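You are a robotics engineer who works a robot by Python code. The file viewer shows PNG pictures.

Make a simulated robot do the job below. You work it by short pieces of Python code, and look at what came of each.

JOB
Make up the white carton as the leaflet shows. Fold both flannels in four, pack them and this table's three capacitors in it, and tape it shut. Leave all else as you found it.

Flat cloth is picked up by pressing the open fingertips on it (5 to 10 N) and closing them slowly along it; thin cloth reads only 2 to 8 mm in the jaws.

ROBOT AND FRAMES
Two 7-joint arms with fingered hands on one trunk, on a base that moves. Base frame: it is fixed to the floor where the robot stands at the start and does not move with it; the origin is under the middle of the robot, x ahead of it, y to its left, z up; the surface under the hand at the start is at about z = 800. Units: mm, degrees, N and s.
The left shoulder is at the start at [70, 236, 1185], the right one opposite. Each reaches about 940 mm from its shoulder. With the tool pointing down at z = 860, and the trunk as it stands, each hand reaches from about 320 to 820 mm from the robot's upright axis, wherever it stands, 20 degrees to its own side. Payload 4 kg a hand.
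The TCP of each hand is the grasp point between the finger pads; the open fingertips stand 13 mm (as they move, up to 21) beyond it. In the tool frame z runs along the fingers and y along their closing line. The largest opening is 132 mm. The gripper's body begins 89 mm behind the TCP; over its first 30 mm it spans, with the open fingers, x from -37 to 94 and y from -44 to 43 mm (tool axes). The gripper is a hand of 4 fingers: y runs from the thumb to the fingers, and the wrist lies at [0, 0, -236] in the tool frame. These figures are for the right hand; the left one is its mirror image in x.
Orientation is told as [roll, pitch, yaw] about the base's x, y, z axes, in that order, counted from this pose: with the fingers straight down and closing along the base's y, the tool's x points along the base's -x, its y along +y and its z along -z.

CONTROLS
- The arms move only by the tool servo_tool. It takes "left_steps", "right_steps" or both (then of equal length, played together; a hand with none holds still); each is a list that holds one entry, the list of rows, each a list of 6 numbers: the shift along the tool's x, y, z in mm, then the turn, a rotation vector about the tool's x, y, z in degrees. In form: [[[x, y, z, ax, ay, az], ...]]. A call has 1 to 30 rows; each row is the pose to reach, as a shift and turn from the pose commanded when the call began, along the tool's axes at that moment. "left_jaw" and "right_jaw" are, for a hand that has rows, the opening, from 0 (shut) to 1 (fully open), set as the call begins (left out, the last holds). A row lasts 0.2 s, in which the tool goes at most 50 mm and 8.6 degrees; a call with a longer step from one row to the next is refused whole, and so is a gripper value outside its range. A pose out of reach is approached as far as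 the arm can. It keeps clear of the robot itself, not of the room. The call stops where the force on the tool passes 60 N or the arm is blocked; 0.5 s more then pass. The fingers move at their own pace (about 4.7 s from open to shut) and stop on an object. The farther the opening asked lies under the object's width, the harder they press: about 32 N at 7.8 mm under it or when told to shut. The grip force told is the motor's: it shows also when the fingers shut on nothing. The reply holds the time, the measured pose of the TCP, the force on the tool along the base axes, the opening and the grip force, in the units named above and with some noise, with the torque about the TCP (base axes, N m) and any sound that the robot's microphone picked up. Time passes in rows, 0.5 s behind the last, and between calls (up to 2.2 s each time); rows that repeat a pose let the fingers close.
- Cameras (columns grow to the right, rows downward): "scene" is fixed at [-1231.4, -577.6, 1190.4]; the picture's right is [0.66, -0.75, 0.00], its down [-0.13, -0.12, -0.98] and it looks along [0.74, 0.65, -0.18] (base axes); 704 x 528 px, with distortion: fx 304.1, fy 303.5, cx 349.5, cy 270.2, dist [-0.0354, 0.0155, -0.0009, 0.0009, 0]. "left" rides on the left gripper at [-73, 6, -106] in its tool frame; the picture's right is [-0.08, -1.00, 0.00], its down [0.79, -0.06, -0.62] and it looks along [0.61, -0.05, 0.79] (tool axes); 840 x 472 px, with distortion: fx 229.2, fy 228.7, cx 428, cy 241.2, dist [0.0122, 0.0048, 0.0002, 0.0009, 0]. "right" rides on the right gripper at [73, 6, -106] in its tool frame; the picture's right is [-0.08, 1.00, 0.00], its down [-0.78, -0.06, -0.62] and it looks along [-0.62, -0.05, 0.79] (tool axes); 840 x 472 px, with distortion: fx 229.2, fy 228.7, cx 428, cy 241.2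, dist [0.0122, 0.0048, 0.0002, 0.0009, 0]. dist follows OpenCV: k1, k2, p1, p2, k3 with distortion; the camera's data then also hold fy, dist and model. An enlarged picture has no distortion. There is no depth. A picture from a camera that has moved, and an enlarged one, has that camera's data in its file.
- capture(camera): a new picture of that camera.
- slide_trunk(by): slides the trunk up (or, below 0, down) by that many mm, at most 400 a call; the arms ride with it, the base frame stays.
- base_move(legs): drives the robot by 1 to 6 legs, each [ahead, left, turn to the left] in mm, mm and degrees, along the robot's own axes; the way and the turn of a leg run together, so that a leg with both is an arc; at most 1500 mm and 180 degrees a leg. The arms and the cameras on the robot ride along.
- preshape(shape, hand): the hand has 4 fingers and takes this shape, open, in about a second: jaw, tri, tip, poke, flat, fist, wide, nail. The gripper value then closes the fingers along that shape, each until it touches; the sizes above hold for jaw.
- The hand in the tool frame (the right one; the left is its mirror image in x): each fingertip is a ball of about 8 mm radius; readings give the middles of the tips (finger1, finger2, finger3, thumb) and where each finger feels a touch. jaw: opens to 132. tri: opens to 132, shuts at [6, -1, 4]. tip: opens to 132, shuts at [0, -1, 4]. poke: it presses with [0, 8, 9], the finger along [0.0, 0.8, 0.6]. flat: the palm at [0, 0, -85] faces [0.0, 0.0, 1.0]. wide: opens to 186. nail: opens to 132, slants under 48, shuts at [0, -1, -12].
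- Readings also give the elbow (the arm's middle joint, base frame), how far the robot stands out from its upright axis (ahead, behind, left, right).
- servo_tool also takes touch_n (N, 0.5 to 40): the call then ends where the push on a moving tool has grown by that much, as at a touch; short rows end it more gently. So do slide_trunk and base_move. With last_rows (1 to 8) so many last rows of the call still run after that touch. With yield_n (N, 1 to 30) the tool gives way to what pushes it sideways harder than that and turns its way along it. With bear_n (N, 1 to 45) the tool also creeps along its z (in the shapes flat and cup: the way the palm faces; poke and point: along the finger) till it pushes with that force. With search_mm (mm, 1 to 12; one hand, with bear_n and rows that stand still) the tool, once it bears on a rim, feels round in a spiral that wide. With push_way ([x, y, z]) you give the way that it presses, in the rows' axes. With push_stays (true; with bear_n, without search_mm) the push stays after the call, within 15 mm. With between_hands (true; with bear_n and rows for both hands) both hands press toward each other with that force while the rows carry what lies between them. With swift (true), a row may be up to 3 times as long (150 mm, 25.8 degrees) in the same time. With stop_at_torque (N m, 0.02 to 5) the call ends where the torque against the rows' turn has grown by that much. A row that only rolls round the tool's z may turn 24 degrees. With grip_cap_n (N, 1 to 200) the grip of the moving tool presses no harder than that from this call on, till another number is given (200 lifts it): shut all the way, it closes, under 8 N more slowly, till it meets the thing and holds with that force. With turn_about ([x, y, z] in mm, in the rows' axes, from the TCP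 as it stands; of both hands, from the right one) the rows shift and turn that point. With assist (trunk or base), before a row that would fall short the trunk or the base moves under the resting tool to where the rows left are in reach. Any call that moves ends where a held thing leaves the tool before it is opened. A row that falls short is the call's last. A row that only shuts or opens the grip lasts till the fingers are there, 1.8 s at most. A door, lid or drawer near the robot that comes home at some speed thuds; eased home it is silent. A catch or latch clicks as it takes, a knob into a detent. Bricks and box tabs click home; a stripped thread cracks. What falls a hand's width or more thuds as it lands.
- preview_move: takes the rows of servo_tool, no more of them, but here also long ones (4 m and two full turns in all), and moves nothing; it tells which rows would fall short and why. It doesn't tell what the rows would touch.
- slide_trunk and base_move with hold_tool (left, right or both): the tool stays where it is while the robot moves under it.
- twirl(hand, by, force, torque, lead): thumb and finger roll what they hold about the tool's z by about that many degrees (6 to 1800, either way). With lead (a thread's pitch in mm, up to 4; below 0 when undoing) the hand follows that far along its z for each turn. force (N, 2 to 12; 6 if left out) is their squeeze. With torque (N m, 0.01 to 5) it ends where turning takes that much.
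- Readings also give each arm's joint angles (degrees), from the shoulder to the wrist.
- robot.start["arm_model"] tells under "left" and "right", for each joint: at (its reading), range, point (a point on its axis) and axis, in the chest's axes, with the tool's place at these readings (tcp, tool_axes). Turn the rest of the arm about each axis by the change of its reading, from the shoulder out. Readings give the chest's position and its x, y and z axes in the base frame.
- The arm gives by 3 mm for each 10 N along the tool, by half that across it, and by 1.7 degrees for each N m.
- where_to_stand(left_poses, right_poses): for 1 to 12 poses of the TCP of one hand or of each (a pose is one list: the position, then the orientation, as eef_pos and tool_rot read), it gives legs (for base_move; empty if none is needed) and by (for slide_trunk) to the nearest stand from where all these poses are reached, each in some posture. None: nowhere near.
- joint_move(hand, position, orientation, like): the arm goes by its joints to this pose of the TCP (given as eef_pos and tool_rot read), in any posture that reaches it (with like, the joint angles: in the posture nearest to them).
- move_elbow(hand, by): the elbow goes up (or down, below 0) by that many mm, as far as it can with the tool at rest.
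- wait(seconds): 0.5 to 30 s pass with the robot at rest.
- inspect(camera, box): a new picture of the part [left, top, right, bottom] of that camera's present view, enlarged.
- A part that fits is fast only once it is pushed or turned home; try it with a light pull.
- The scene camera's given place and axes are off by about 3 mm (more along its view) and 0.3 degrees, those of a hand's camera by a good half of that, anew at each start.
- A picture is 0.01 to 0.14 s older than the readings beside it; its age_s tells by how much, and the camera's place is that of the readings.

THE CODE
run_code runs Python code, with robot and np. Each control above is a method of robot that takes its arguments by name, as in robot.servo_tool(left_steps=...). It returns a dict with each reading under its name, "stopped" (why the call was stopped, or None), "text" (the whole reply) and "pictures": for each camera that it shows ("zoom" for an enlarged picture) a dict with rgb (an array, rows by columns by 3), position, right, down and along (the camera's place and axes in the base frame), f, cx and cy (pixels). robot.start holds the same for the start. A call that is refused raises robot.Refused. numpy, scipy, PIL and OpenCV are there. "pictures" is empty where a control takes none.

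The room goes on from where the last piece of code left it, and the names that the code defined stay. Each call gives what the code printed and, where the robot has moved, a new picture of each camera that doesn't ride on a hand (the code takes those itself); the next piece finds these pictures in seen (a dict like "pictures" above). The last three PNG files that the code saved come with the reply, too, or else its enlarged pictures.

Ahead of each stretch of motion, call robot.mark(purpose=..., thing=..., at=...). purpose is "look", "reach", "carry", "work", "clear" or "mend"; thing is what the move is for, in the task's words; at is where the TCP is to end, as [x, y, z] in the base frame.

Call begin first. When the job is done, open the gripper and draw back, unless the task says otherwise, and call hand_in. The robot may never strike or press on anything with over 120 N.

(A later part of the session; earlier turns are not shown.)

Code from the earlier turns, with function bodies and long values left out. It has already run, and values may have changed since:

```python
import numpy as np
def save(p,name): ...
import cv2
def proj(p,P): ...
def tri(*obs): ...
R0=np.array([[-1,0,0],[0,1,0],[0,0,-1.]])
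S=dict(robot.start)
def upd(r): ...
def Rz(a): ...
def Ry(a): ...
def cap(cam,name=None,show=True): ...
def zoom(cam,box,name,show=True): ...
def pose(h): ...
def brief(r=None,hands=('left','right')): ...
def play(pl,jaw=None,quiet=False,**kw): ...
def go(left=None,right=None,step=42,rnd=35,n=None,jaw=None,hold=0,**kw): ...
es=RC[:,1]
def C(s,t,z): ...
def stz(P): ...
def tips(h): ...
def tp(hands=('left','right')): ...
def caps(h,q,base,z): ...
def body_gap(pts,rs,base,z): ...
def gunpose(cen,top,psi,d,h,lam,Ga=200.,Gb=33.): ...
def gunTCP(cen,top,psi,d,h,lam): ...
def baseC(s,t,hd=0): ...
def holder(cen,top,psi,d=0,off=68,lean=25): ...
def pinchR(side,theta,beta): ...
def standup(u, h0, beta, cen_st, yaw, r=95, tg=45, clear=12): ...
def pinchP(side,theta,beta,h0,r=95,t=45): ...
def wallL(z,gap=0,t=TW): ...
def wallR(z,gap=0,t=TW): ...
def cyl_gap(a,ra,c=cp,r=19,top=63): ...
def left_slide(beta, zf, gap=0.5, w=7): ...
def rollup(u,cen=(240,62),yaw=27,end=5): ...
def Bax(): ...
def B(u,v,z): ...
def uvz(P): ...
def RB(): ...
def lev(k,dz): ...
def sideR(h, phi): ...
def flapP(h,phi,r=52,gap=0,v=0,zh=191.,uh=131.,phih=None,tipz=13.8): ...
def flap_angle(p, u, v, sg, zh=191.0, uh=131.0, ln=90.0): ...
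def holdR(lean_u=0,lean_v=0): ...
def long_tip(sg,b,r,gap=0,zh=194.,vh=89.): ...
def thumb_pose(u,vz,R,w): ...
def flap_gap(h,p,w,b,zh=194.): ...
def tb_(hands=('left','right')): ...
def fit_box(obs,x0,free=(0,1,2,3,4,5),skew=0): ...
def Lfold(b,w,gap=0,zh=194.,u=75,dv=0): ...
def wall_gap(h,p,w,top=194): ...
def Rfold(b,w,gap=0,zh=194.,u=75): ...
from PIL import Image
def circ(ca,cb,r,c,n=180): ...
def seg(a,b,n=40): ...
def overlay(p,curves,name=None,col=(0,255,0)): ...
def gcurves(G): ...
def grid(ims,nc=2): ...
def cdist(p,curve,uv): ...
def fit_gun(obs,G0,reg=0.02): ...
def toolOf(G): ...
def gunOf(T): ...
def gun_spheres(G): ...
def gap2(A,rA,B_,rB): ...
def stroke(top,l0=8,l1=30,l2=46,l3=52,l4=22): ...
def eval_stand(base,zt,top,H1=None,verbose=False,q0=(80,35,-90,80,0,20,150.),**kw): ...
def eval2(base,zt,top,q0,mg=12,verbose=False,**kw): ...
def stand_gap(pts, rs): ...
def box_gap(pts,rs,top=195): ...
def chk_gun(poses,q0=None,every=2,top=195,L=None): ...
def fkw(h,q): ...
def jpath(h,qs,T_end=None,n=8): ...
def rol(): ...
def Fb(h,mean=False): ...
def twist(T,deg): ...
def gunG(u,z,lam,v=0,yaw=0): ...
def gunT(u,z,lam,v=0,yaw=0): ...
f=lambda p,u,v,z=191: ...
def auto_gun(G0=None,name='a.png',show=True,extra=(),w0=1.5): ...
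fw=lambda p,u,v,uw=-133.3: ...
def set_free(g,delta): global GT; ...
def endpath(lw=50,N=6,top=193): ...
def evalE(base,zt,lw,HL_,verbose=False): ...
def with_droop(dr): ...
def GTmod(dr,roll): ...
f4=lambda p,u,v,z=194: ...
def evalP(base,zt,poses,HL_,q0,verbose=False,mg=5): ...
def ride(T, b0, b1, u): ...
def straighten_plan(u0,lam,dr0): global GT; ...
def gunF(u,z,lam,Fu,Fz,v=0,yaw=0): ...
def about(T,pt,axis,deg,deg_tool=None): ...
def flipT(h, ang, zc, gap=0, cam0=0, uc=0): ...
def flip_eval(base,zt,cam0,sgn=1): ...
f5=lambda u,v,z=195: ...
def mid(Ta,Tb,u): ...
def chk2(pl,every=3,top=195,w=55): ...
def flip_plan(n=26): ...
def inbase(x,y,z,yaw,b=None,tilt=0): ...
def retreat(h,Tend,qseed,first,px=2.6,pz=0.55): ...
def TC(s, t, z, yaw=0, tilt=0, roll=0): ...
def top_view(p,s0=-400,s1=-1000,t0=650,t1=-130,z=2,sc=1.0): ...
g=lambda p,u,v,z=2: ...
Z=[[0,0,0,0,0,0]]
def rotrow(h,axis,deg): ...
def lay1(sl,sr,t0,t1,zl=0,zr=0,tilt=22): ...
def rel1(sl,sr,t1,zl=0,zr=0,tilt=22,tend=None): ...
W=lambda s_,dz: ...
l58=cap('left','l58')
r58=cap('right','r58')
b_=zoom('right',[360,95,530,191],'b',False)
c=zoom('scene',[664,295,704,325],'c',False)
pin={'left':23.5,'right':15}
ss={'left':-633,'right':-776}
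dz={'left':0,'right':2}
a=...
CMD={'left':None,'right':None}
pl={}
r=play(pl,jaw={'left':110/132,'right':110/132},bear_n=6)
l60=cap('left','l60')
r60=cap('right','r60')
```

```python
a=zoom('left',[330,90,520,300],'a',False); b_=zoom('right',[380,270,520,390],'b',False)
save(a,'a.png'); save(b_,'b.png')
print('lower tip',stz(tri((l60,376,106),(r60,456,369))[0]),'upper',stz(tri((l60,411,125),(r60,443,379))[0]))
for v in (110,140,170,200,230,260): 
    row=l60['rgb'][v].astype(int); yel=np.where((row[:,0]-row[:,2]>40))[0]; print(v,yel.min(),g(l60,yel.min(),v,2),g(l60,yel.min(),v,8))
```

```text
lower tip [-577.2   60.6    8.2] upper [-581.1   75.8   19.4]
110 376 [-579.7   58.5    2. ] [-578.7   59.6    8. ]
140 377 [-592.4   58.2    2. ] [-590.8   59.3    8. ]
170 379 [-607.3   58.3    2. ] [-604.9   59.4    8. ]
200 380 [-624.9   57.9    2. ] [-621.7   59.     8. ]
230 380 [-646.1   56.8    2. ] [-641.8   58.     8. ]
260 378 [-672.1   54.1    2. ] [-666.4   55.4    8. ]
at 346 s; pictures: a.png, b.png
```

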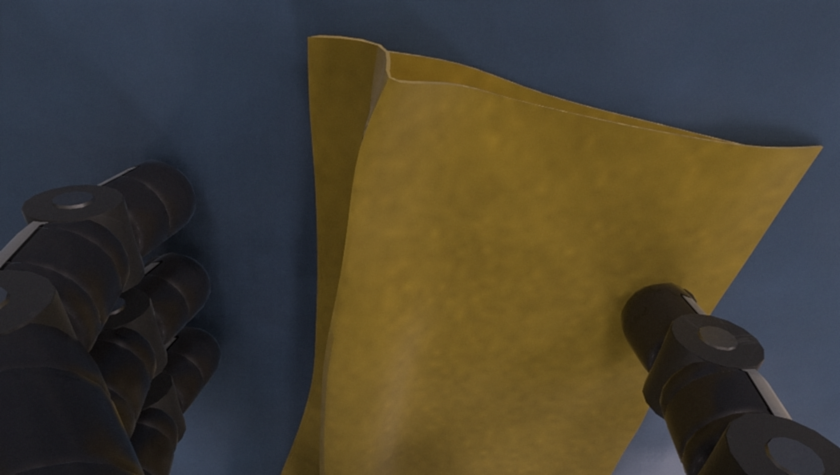

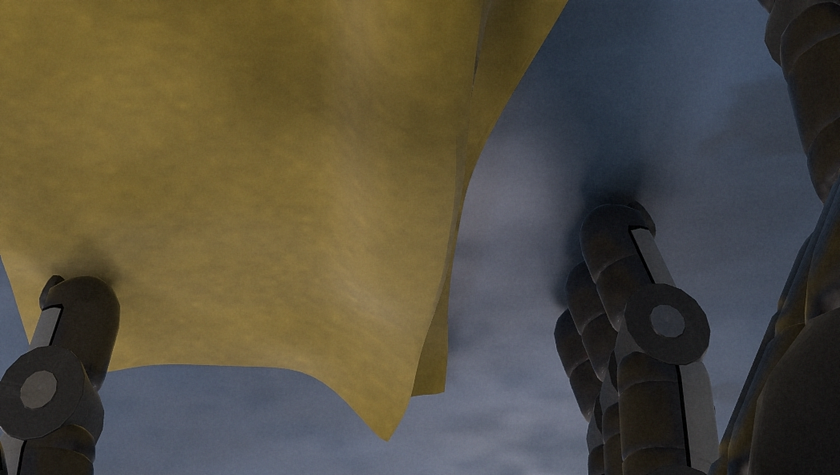

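```python
t1=70+36; t0=86
a=[(-633.6,t0,18,0),(-632,t0,22,0),(-628,t0,24,0),(-622,t0+1,24.5,0),(-616,t0+3,24.5,0),(-612,t0+6,24.5,0),(-611,t0+10,24.5,0),(-611,t0+14,24,-.2),(-611,t0+18,23.5,-.4),(-611,t1,22,-.4),(-611,t1,18,-.4)]
pl={'left':[TC(s_,t,z,90,k) for s_,t,z,k in a]}
robot.mark(purpose='mend',thing='yellow flannel',at=[float(x) for x in pl['left'][-1][0]])
r=play(pl,jaw={'left':56/132},quiet=True)
r=upd(robot.servo_tool(left_steps=[Z*4],bear_n=6)); CMD['left']=None; brief(r); tp()
l61=cap('left','l61')
```

```text
t 349.3 stopped=None base=[53.1, -925.7, -7.4] chestz=1128.3
 L P[585.2, -886.1, 813.6] rpy[0.7, 0.0, 82.8] F[-0.6, 0.8, 6.4] M[-0.01, -0.29, 0.04] w56.0 g0.0 q[113, 20, -123, 101, -62, 17, -11]
 R P[537.6, -1046.7, 813.5] rpy[0.2, 0.1, 82.8] F[1.0, -0.3, 7.6] M[-0.05, -0.21, 0.0] w109.6 g0.1 q[114, 14, -122, 104, -60, 17, -3]
  >> left_mean force: [-0.41, 0.6, 5.27] | right_mean force: [0.97, -0.18, 7.68] | right_touch: [[24.5, 67.9, 13.3], -, -, -] | left joints allow a turn about the tool's z of: [170.0, -190.0]
  left [-610.7  105.6   15.1] [[-588.1, 69.7, 10.4], [-610.5, 70.2, 10.6], [-634.2, 69.6, 10.2], [-610.7, 143.3, 10.6]]
  right [-776.    78.7   15. ] [[-799.6, 15.5, 9.9], [-776.0, 15.6, 10.2], [-753.0, 16.1, 10.4], [-775.8, 144.2, 12.4]]
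at 349 s; pictures: scene, l61.png
```

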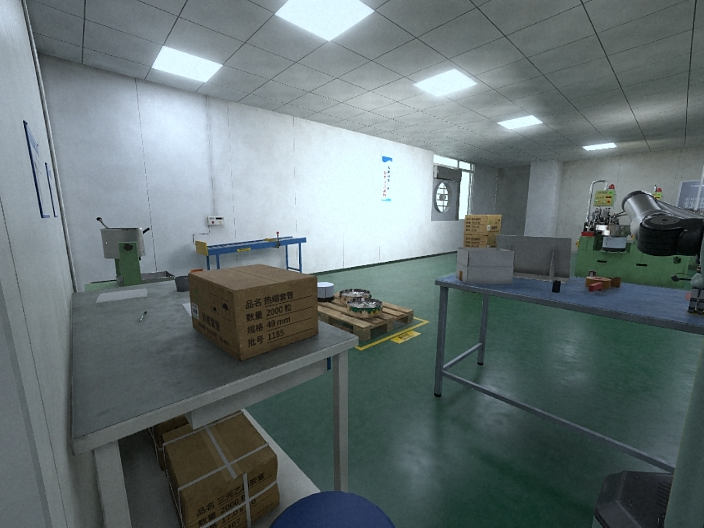

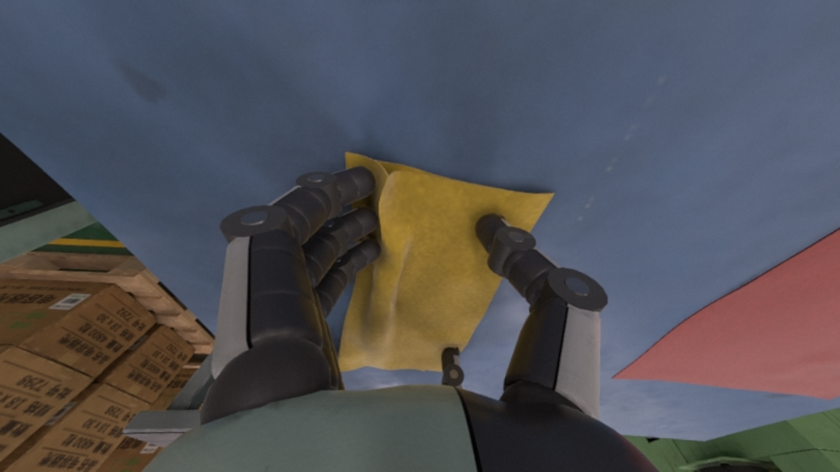

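```python
s_,t_,z_=stz(pose('left')[0])
r=play({'left':[TC(s_,t_,z_-1,90,1.3)]*2},bear_n=6); tp(['left'])
M=np.array(S['left_moment'])@es; Fz=S['left_force'][2]; print('offset',-(M+0.08)/Fz*1000)
if -(M+0.08)/Fz*1000<5:
    s_,t_,z_=stz(pose('left')[0])
    pl={'left':[TC(s_,t_+22*k/8,z_-0.8,90,1.3-1.0*k/8) for k in range(1,9)]}
    r=play(pl,jaw={'left':100/132},bear_n=6); tp(['left'])
l62=cap('left','l62'); r62=cap('right','r62')
Image.fromarray(grid([top_view(l62,-500,-900,260,-20,3,1.6),top_view(r62,-500,-900,260,-20,3,1.6)])).save('b.png')
```

```text
t 350.2 stopped=None base=[53.1, -925.7, -7.4] chestz=1128.3
 L P[585.0, -886.2, 813.5] rpy[-0.6, -0.2, 82.8] F[-0.4, 0.5, 7.6] M[0.15, 0.22, 0.0] w56.4 g0.1 q[113, 20, -123, 102, -62, 16, -10]
  >> right_touch: [[23.5, 68.2, 12.4], -, -, -] | left joints allow a turn about the tool's z of: [170.0, -190.0]
  left [-610.8  105.4   15. ] [[-588.2, 69.7, 9.6], [-610.6, 70.1, 9.7], [-634.3, 69.5, 9.2], [-610.8, 143.2, 11.1]]
offset -41.733017671041026
t 352.3 stopped=None base=[53.1, -925.7, -7.4] chestz=1128.3
 L P[605.7, -888.7, 812.6] rpy[-0.1, 0.1, 82.8] F[-1.1, 0.1, 7.0] M[0.15, 0.45, 0.03] w100.4 g0.1 q[112, 19, -124, 97, -62, 18, -14]
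  >> right_touch: [[25.0, 68.4, 12.8], -, -, -] | left joints allow a turn about the tool's z of: [170.0, -190.0]
  left [-610.6  126.3   14.1] [[-587.0, 66.8, 9.4], [-610.4, 69.2, 9.4], [-634.4, 68.4, 9.9], [-610.9, 184.8, 9.8]]
at 352 s; pictures: scene, l62.png, r62.png, b.png
```

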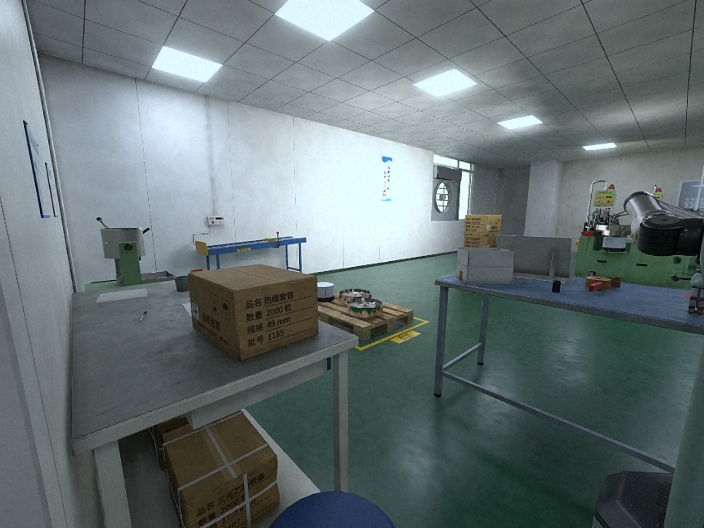

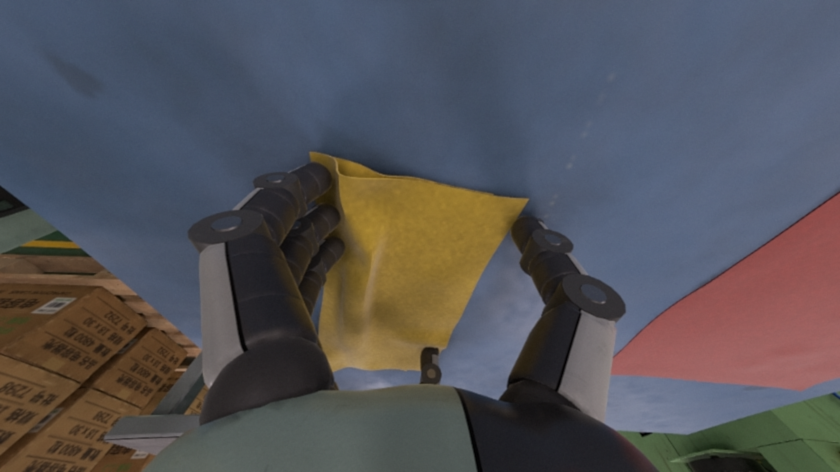

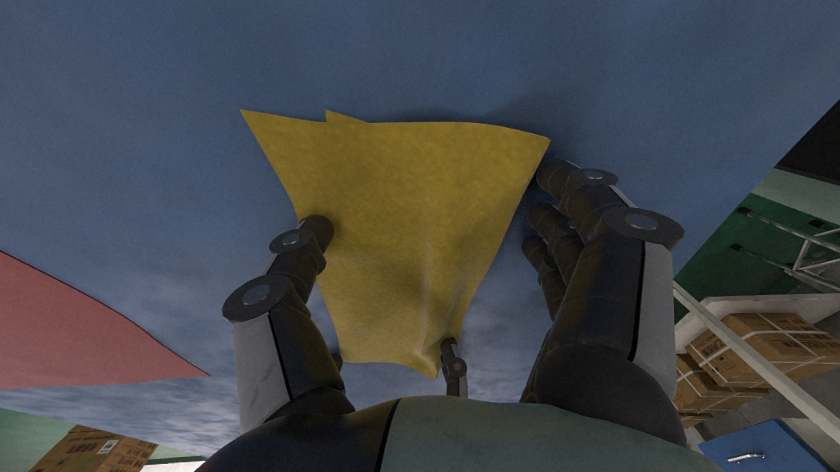

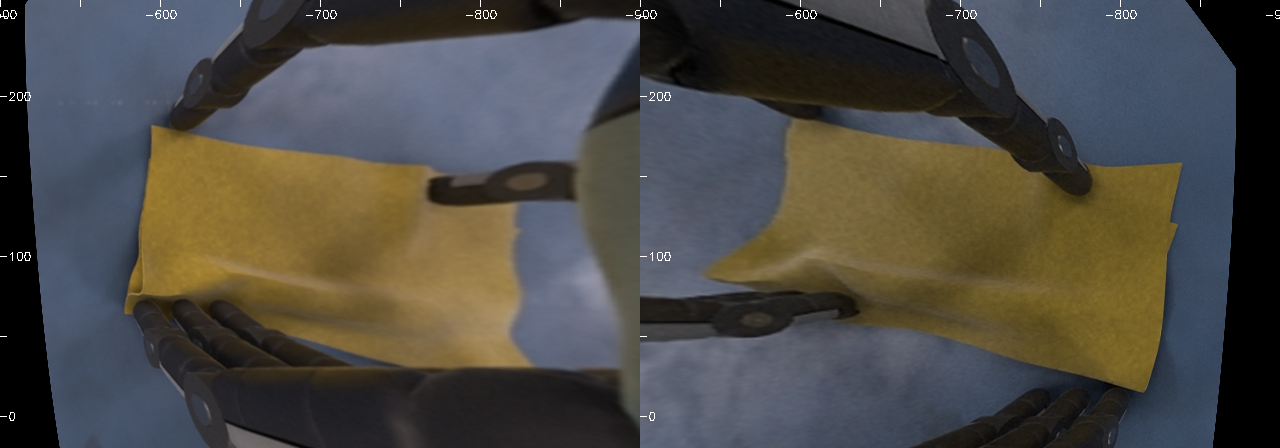

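```python
s_,t_,z_=stz(pose('left')[0]); tf=t_-58
rows=[]
for k,tl in zip(range(1,10),(2.5,4,4,4,4,4,3,1,-0.4)):
    half=58-22*min(k,8)/8; rows.append(TC(s_,tf+half+5*np.sin(np.radians(tl))*-1,z_-0.3+half*np.sin(np.radians(tl)),90,tl))
robot.mark(purpose='mend',thing='yellow flannel',at=[float(x) for x in rows[-1][0]])
r=play({'left':rows+[rows[-1]]*2},jaw={'left':56/132},bear_n=6); tp(['left'])
M=np.array(S['left_moment'])@es; Fz=S['left_force'][2]; print('offset',-(M+0.08)/Fz*1000)
l63=cap('left','l63')
```

```text
t 355.2 stopped=None base=[53.1, -925.7, -7.4] chestz=1128.3
 L P[585.7, -886.5, 813.4] rpy[0.0, -0.1, 82.7] F[0.4, -0.3, 6.5] M[0.0, 0.19, 0.02] w56.8 g0.1 q[113, 20, -123, 102, -62, 16, -11]
  >> left_mean force: [0.8, 0.16, 5.76] | right_mean force: [-0.88, 0.02, 7.74] | right_touch: [[24.5, 67.9, 12.5], -, -, -] | left joints allow a turn about the tool's z of: [170.0, -190.0]
  left [-611.   106.2   14.9] [[-588.5, 69.2, 9.8], [-610.9, 69.2, 9.8], [-633.7, 69.0, 10.7], [-611.1, 144.0, 11.6]]
offset -41.304760067560906
at 355 s; pictures: scene, l63.png
```

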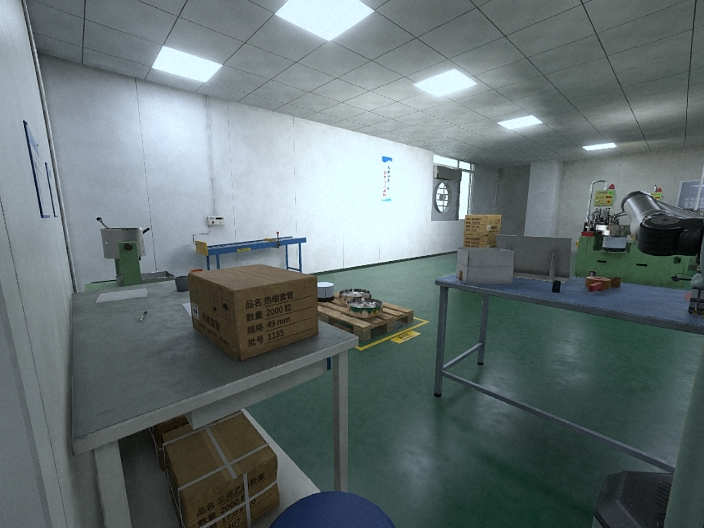

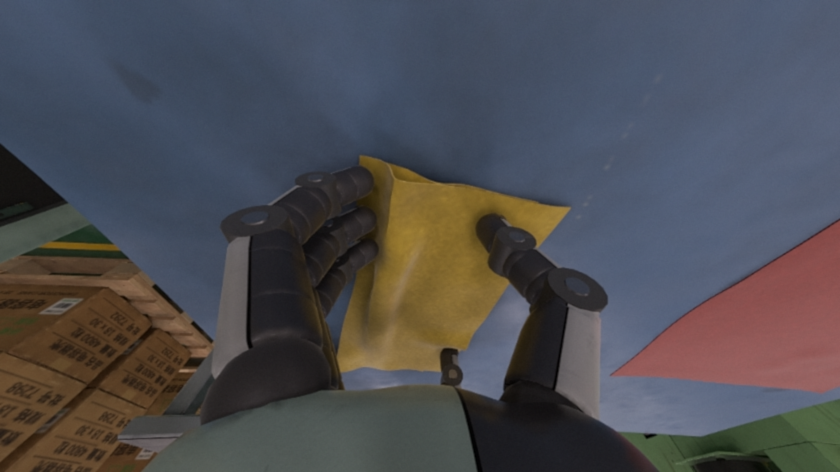

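```python
print(g(l63,359,155))
s_,t_,z_=stz(pose('left')[0])
rows=[TC(s_,t_,z_+5,90,-0.4),TC(s_,t_+4,z_+6,90,-0.45),TC(s_,t_+8,z_+5,90,-0.45),TC(s_,t_+8,z_+1,90,-0.45)]
robot.mark(purpose='mend',thing='yellow flannel',at=[float(x) for x in rows[-1][0]])
r=play({'left':rows},quiet=True)
r=play({'left':[TC(s_,t_+8,z_-0.5,90,-0.45)]*3},bear_n=7); tp(['left'])
M=np.array(S['left_moment'])@es; Fz=S['left_force'][2]; print('offset',-(M+0.08)/Fz*1000)
l64=cap('left','l64')
```

```text
[-578.2   67.7    2. ]
t 357.4 stopped=None base=[53.1, -925.7, -7.4] chestz=1128.4
 L P[592.8, -887.1, 813.3] rpy[0.5, 0.1, 82.7] F[-0.9, 0.9, 8.8] M[0.13, 0.07, 0.01] w56.0 g0.0 q[112, 20, -123, 99, -62, 17, -13]
  >> left_mean force: [-0.97, 0.94, 8.01] | right_mean force: [-0.31, -0.02, 7.2] | right_touch: [[24.4, 67.6, 13.5], -, -, -] | left joints allow a turn about the tool's z of: [170.0, -190.0]
  left [-610.7  113.3   14.8] [[-587.5, 77.8, 9.5], [-611.0, 76.9, 9.7], [-633.5, 76.9, 10.4], [-611.0, 151.4, 11.5]]
offset -18.846160507413405
at 358 s; pictures: scene, l64.png
```

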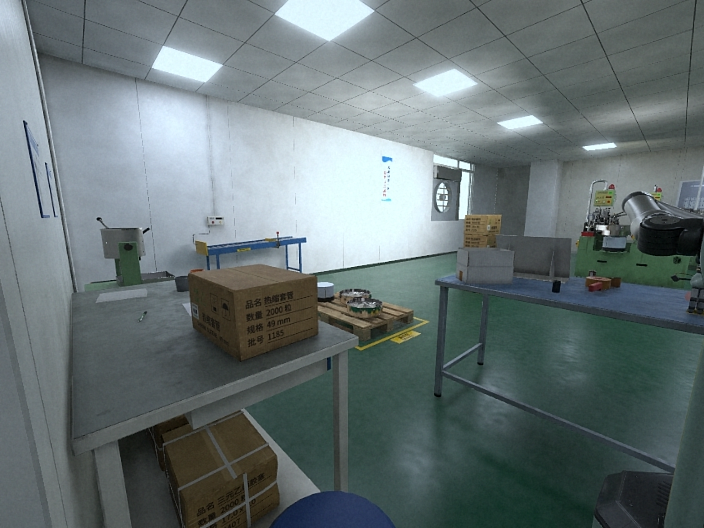

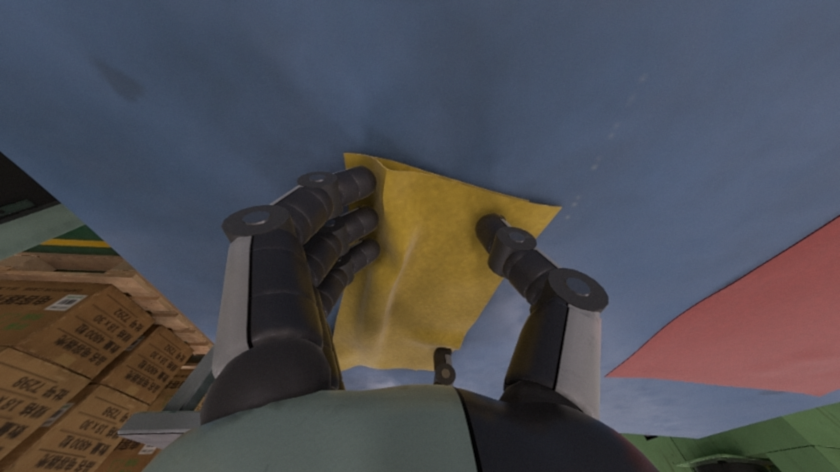

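```python
s_,t_,z_=stz(pose('left')[0])
pl={'left':[TC(s_,t_+21*k/8,z_-1,90,-0.55-0.15*k/8) for k in range(1,9)]}
robot.mark(purpose='mend',thing='yellow flannel',at=[float(x) for x in pl['left'][-1][0]])
r=play(pl,jaw={'left':98/132},bear_n=7); tp(['left'])
l65=cap('left','l65'); r65=cap('right','r65')
Image.fromarray(grid([top_view(l65,-500,-900,260,-20,3,1.6),top_view(r65,-500,-900,260,-20,3,1.6)])).save('b.png')
```

```text
t 359.7 stopped=None base=[53.0, -925.7, -7.4] chestz=1128.4
 L P[613.9, -890.3, 812.9] rpy[0.6, 0.1, 82.8] F[-1.6, -0.5, 8.5] M[0.13, 0.28, 0.07] w76.8 g3.7 q[112, 18, -123, 94, -63, 19, -16]
  >> left_touch: [-, -, -, [-4.1, -47.1, 13.5]] | right_touch: [[25.0, 68.5, 12.4], -, -, -] | left joints allow a turn about the tool's z of: [170.0, -190.0]
  left [-611.2  134.6   14.4] [[-587.8, 80.8, 9.0], [-610.8, 87.5, 8.6], [-634.0, 87.6, 9.5], [-611.1, 177.3, 10.4]]
at 360 s; pictures: scene, l65.png, r65.png, b.png
```

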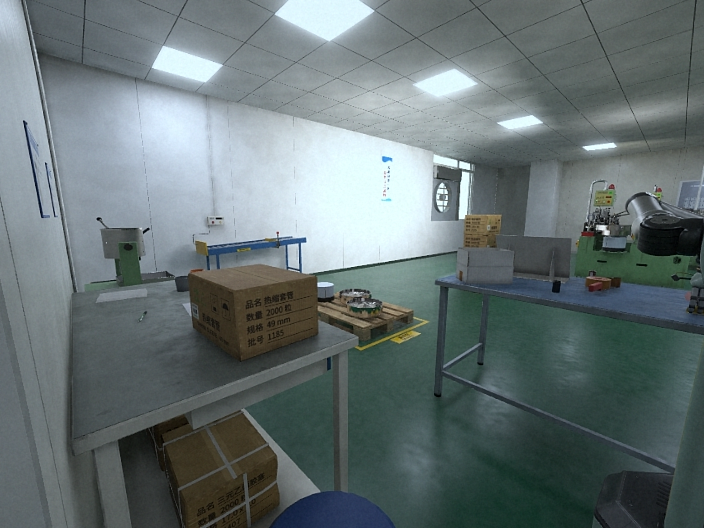

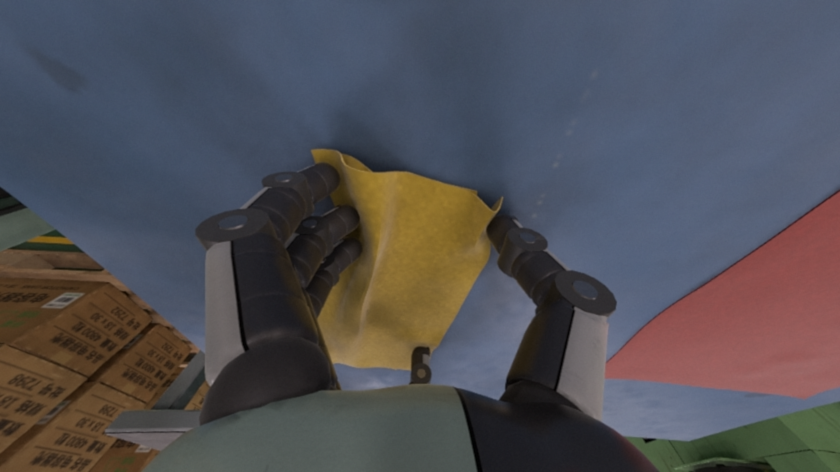

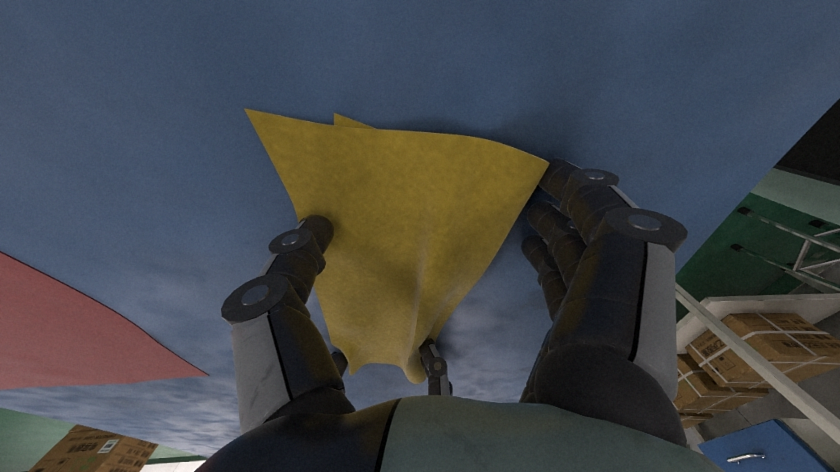

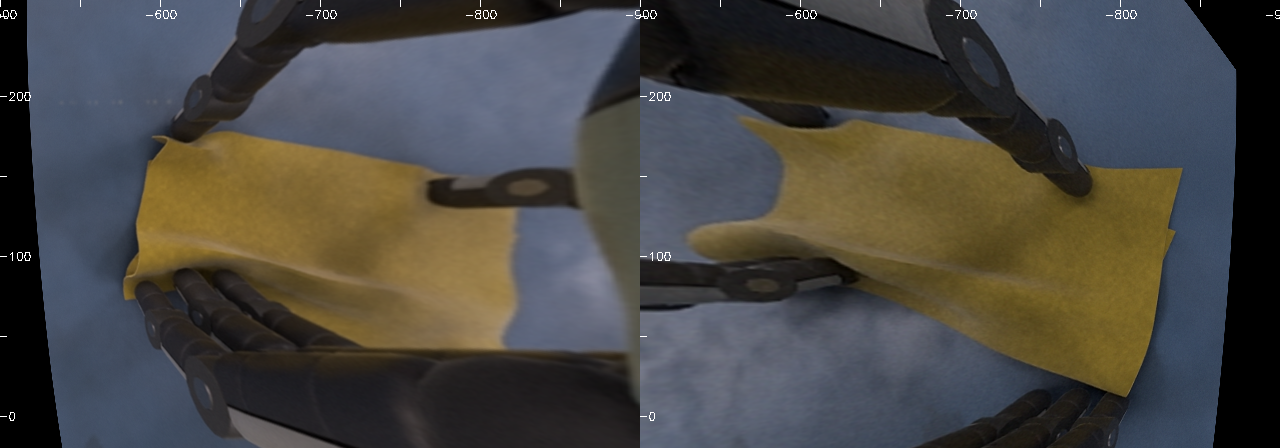

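```python
a=zoom('left',[430,160,570,280],'a',False); b_=zoom('right',[310,320,450,400],'b',False)
c=zoom('scene',[672,295,704,319],'c',False)
save(a,'a.png'); save(b_,'b.png'); save(c,'c.png')
print(g(l64,528,200),g(l64,560,207),g(l65,478,190))
```

```text
[-596.3  169.5    2. ] [-599.3  189.6    2. ] [-592.6  160.8    2. ]
at 360 s; pictures: a.png, b.png, c.png
```

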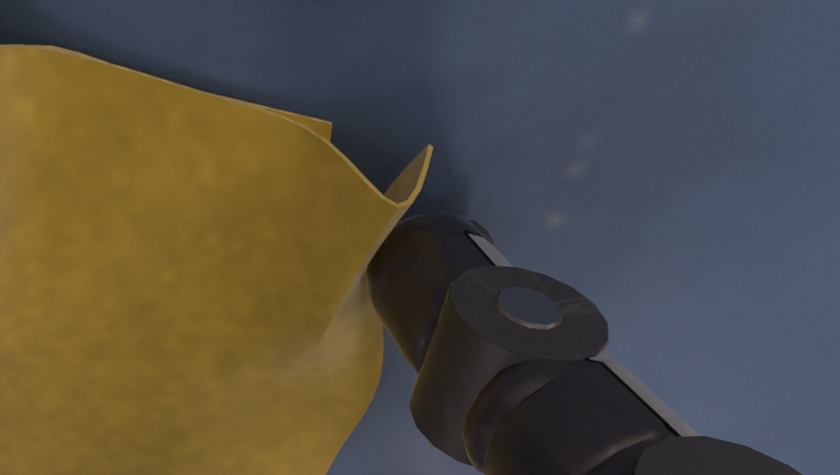

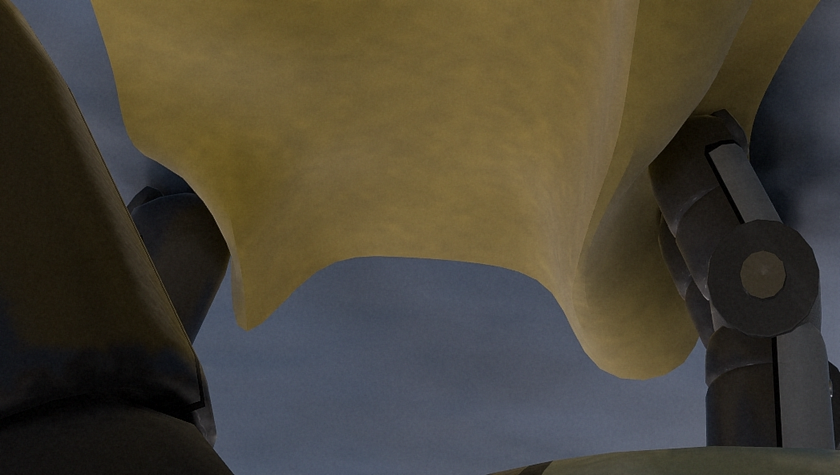

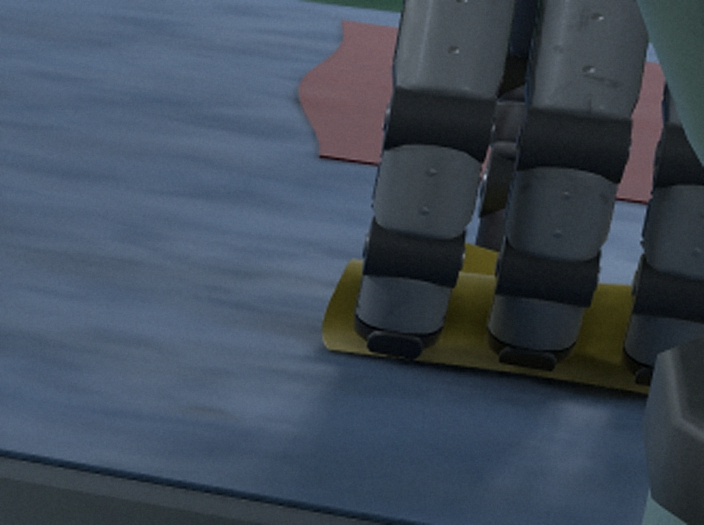

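```python
pl={}
for h,(s1,t1) in {'left':(-616,170),'right':(-808,132)}.items():
    s_,t_,z_=stz(pose(h)[0]); a=[(0,z_+6),(0,z_+18),(0.03,z_+30),(0.1,z_+38),(0.2,z_+41),(0.32,z_+42),(0.45,z_+42),(0.58,z_+41),(0.7,z_+39),(0.8,z_+37),(0.89,z_+35),(0.95,z_+33),(0.99,z_+31),(1,z_+30)]
    pl[h]=[TC(s_+(s1-s_)*u,t_+(t1-t_)*u,z,90,0) for u,z in a]
robot.mark(purpose='mend',thing='yellow flannel',at=[float(x) for x in pl['right'][-1][0]])
r=play({h:v[:2] for h,v in pl.items()},quiet=True)
r=play({h:v[2:] for h,v in pl.items()},jaw={'left':22/132,'right':22/132}); tp()
l66=cap('left','l66'); r66=cap('right','r66')
Image.fromarray(grid([top_view(l66,-500,-900,260,-20,3,1.6),top_view(r66,-500,-900,260,-20,3,1.6)])).save('b.png')
```

```text
t 364.0 stopped=None base=[53.1, -925.7, -7.4] chestz=1128.5
 L P[648.2, -899.0, 838.0] rpy[0.0, -0.1, 82.8] F[-0.2, 0.3, 0.1] M[-0.05, -0.03, 0.02] w20.4 g0.1 q[113, 15, -123, 86, -65, 24, -20]
 R P[587.0, -1085.3, 840.0] rpy[0.7, 0.0, 82.8] F[-0.1, -0.1, -0.1] M[0.01, -0.01, 0.0] w22.4 g0.1 q[116, 16, -124, 94, -62, 23, -14]
  >> left joints allow a turn about the tool's z of: [160.0, -200.0] | right joints allow a turn about the tool's z of: [190.0, -170.0]
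  left [-615.5  169.7   39.5] [[-592.5, 150.4, 33.6], [-615.2, 151.2, 34.4], [-638.7, 151.0, 34.2], [-615.4, 190.2, 36.0]]
  right [-808.   132.5   41.5] [[-831.2, 114.6, 36.6], [-807.8, 114.3, 37.0], [-784.8, 113.4, 36.2], [-807.9, 152.2, 38.8]]
at 364 s; pictures: scene, l66.png, r66.png, b.png
```

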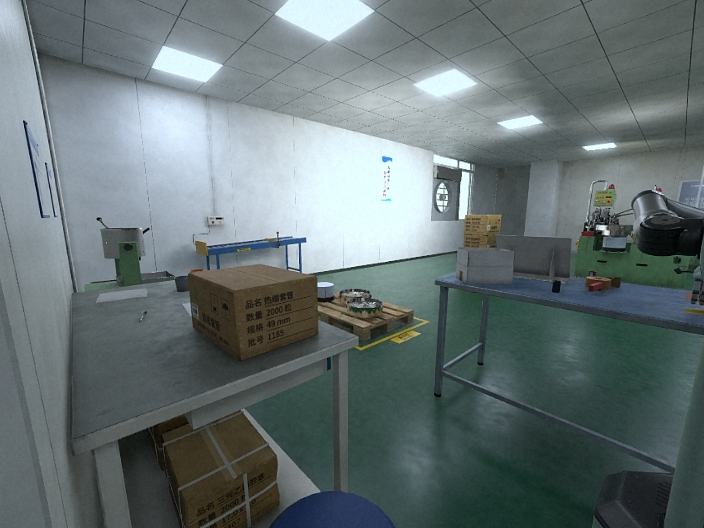

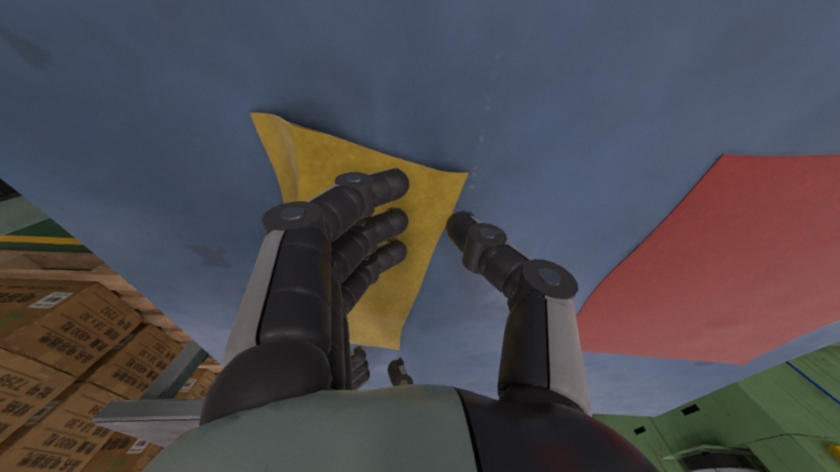

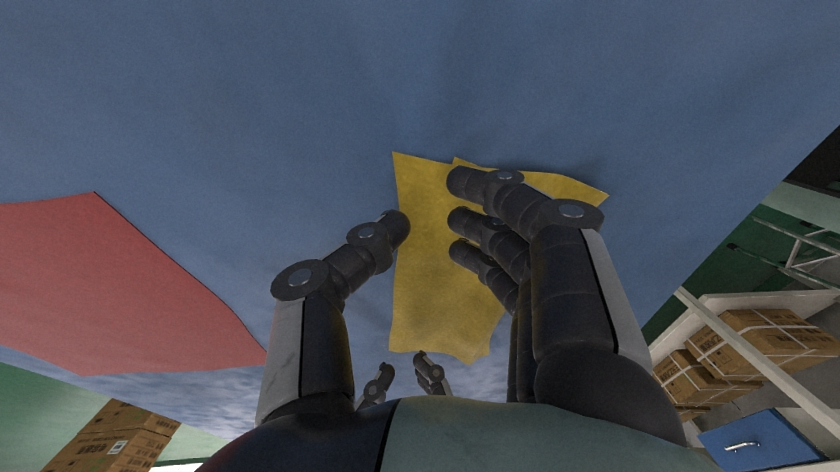

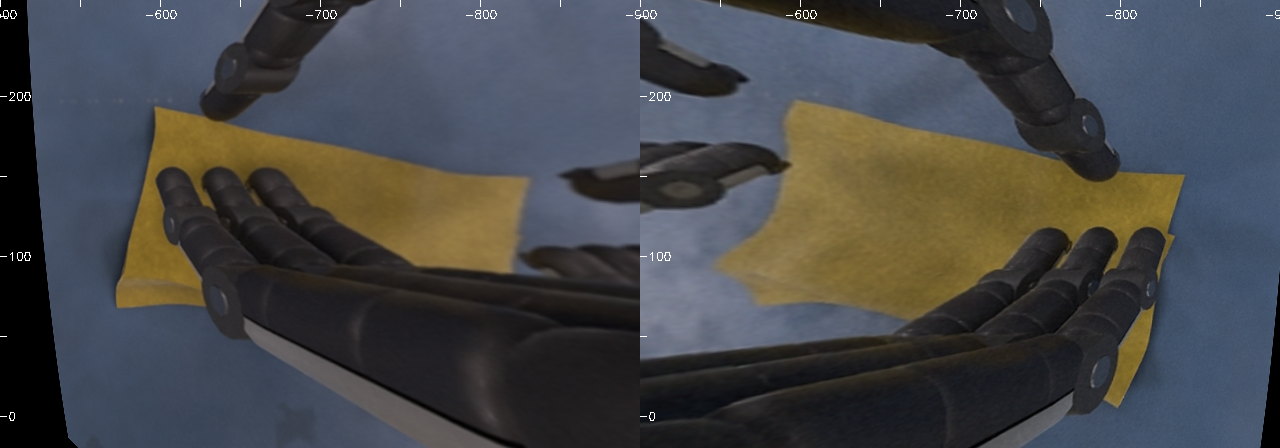

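```python
a=zoom('left',[240,95,490,235],'a',False); save(a,'a.png')
a=zoom('left',[390,140,490,200],'a2',False); save(a,'b.png')
print(g(l66,468,173),g(l66,250,112),g(r66,392,151),g(r66,454,156),g(r66,608,195))
```

```text
[-597.1  193.9    2. ] [-572.7   67.7    2. ] [-840.   150.9    2. ] [-833.8  112.7    2. ] [-797.6    5.2    2. ]
at 364 s; pictures: a.png, b.png
```

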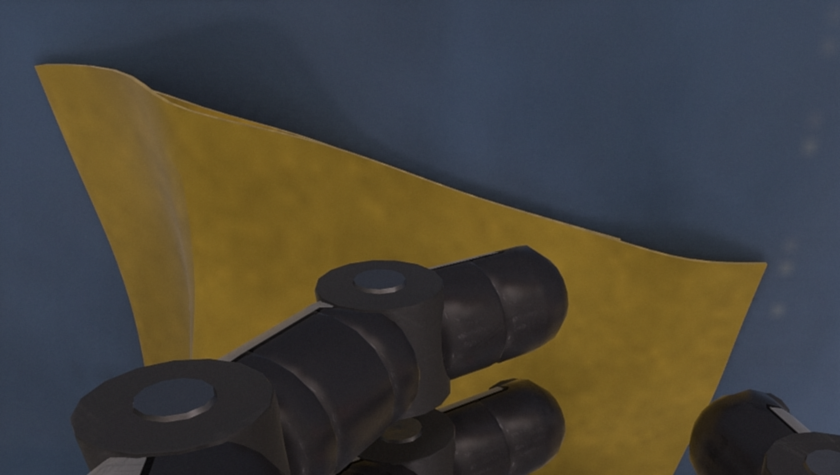

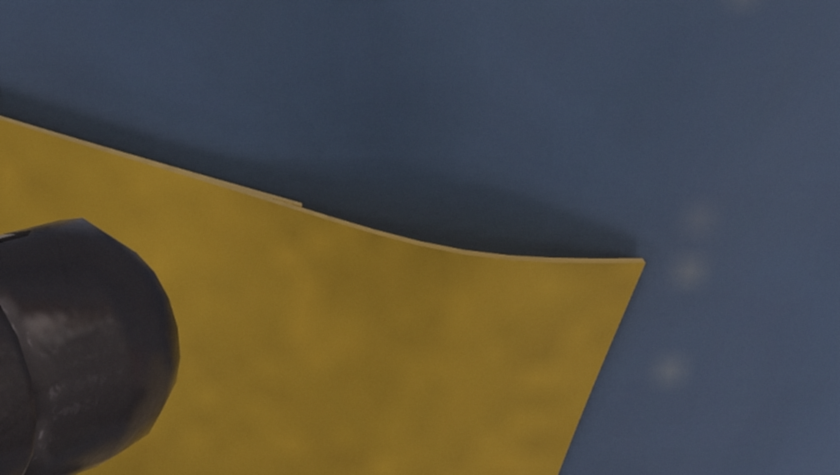

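```python
def TY(s,t,z,yaw=90,lean=0):
    # lean>0 lifts the thumb side (turn about the tool's own x)
    R=Rz(-7.25)@Rz(yaw-90)@Ry(-lean)@Rz(90)@R0; return C(s,t,z),R
ims=[]
for h,p in(('left',l66),('right',r66)):
    im=p['rgb'].copy()
    for X in tips(h):
        q=proj(p,X)[0]; rr=8/((X-np.array(p['position']))@p['along'])*p['f']; cv2.circle(im,(int(round(q[0]*16)),int(round(q[1]*16))),int(rr*16),(0,255,0),1,cv2.LINE_AA,4)
    ims.append(cv2.resize(im[140:300,330:530],None,fx=3,fy=3,interpolation=cv2.INTER_CUBIC))
Image.fromarray(grid(ims)).save('a.png')
PL=(-618.2,158.8); PR=(-805.5,121)
robot.mark(purpose='mend',thing='yellow flannel',at=[float(x) for x in C(*PR,16)])
r=go(left=[TY(*PL,28,78,-3),TY(*PL,18,78,-3.2)],right=[TY(*PR,30,78,-3),TY(*PR,20,78,-3.2)],n=4,rnd=10,quiet=True)
r=play({'left':[TY(*PL,16,78,-3.2)]*3,'right':[TY(*PR,18,78,-3.2)]*3},bear_n=7); tp()
for h in('left','right'): print(h,'offset',-(np.array(S[h+'_moment'])@es+(0.05 if h=='left' else 0.0))/S[h+'_force'][2]*1000)
l67=cap('left','l67'); r67=cap('right','r67')
```

```text
t 366.1 stopped=None base=[53.1, -925.7, -7.4] chestz=1129.0
 L P[637.9, -900.1, 813.5] rpy[2.6, 0.1, 70.8] F[-0.1, 0.8, 7.0] M[-0.07, -0.18, 0.03] w21.6 g0.1 q[111, 13, -126, 85, -63, 25, -32]
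 R P[576.3, -1082.1, 816.0] rpy[3.3, 0.1, 70.7] F[0.2, -1.3, 8.8] M[-0.04, -0.19, -0.03] w22.4 g0.0 q[112, 16, -123, 93, -62, 23, -2]
  >> left_mean force: [0.09, 0.97, 8.4] | right_mean force: [0.63, -1.15, 8.27] | left joints allow a turn about the tool's z of: [150.0, -210.0] | right joints allow a turn about the tool's z of: [180.0, -180.0]
  left [-617.9  159.7   15. ] [[-591.4, 145.3, 9.9], [-614.2, 140.6, 9.8], [-636.7, 136.2, 10.6], [-621.9, 179.1, 10.9]]
  right [-806.2  121.5   17.5] [[-824.1, 97.9, 13.8], [-802.0, 102.6, 13.6], [-779.4, 107.5, 13.1], [-810.2, 140.6, 13.9]]
left offset 19.62783125455097
right offset 21.99192036415671
at 366 s; pictures: scene, a.png, l67.png, r67.png
```

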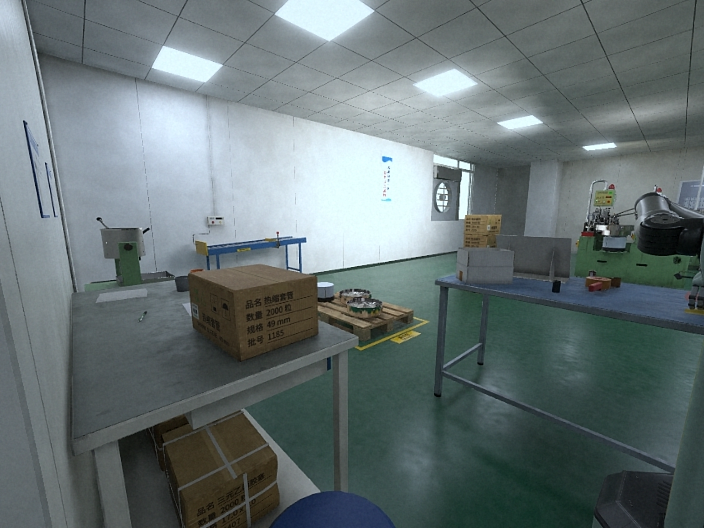

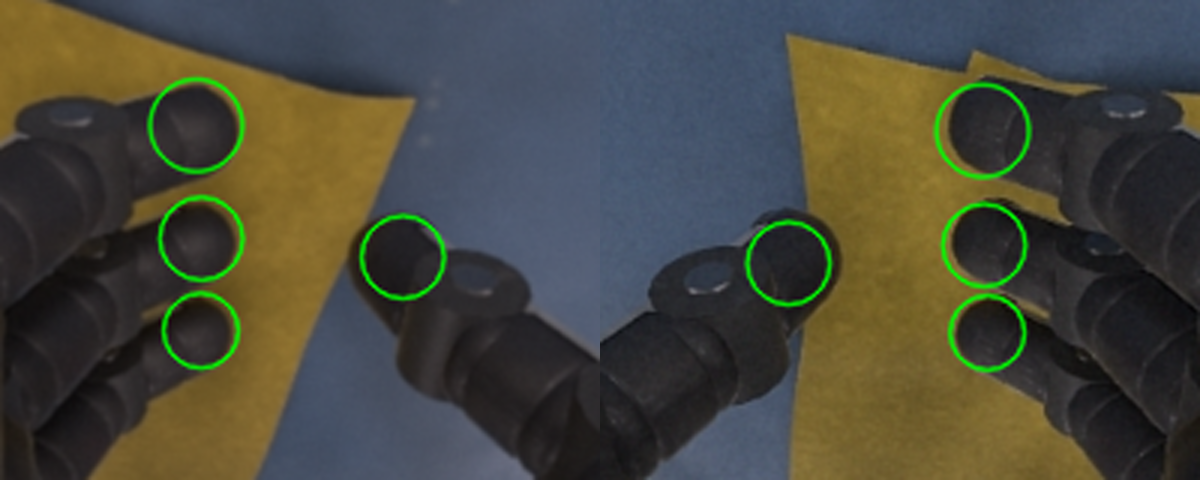

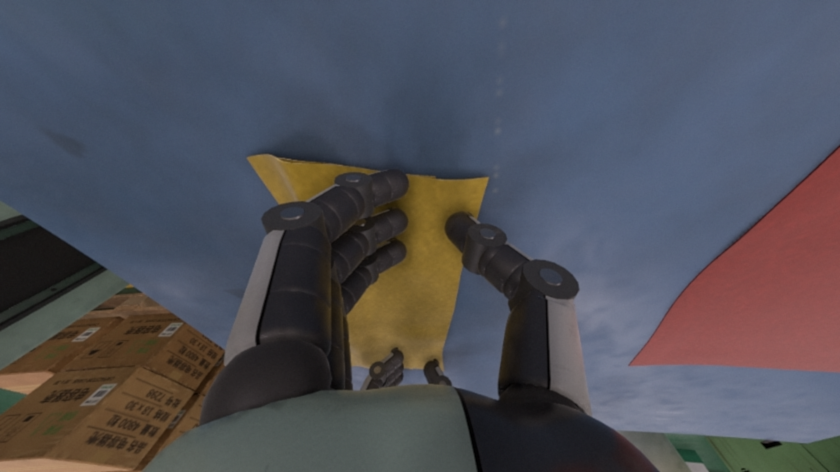

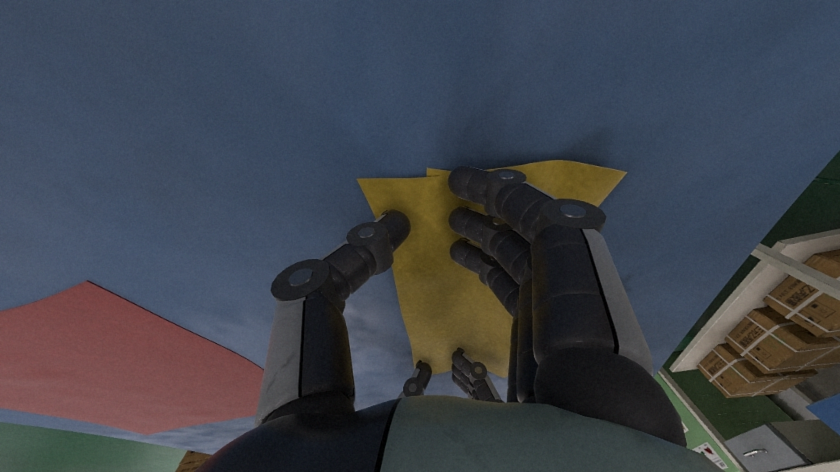

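```python
d=np.array([-0.208,0.978]); pl={}
for h in('left','right'):
    s_,t_,z_=stz(pose(h)[0]); pl[h]=[TY(s_-d[0]*x,t_-d[1]*x,z_-0.5,78,-2.3) for x in(2.7,5.4,8.1,10,10,10,10)]
robot.mark(purpose='mend',thing='yellow flannel',at=[float(x) for x in pl['right'][-1][0]])
r=play(pl,jaw={'left':0,'right':0},bear_n=6); tp()
a=zoom('left',[340,130,560,290],'a',False); b_=zoom('right',[310,130,530,290],'b',False)
Image.fromarray(grid([a['rgb'],b_['rgb']])).save('a.png')
```

```text
t 368.0 stopped=None base=[53.1, -925.7, -7.4] chestz=1128.8
 L P[627.9, -896.8, 813.9] rpy[3.0, 0.1, 70.6] F[0.0, -1.1, 4.5] M[0.03, 0.0, 0.0] w0.0 g20.0 q[112, 15, -125, 87, -63, 24, -31]
 R P[566.6, -1077.9, 815.7] rpy[2.5, -0.1, 71.1] F[1.2, 0.2, 3.7] M[0.09, -0.01, 0.01] w0.0 g19.7 q[112, 17, -122, 97, -62, 21, 0]
  >> left_mean force: [0.17, -0.16, 6.13] | right_mean force: [0.42, -0.24, 6.65] | left joints allow a turn about the tool's z of: [150.0, -210.0] | right joints allow a turn about the tool's z of: [180.0, -180.0]
  left [-615.9  149.3   15.4] [[-594.9, 163.2, 14.8], [-614.2, 140.6, 10.3], [-638.9, 147.9, 13.0], [-617.5, 156.8, 12.4]]
  right [-803.3  111.4   17.2] [[-826.1, 107.3, 13.7], [-801.7, 104.6, 11.9], [-780.3, 113.9, 11.9], [-806.1, 122.0, 13.8]]
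at 368 s; pictures: scene, a.png
```

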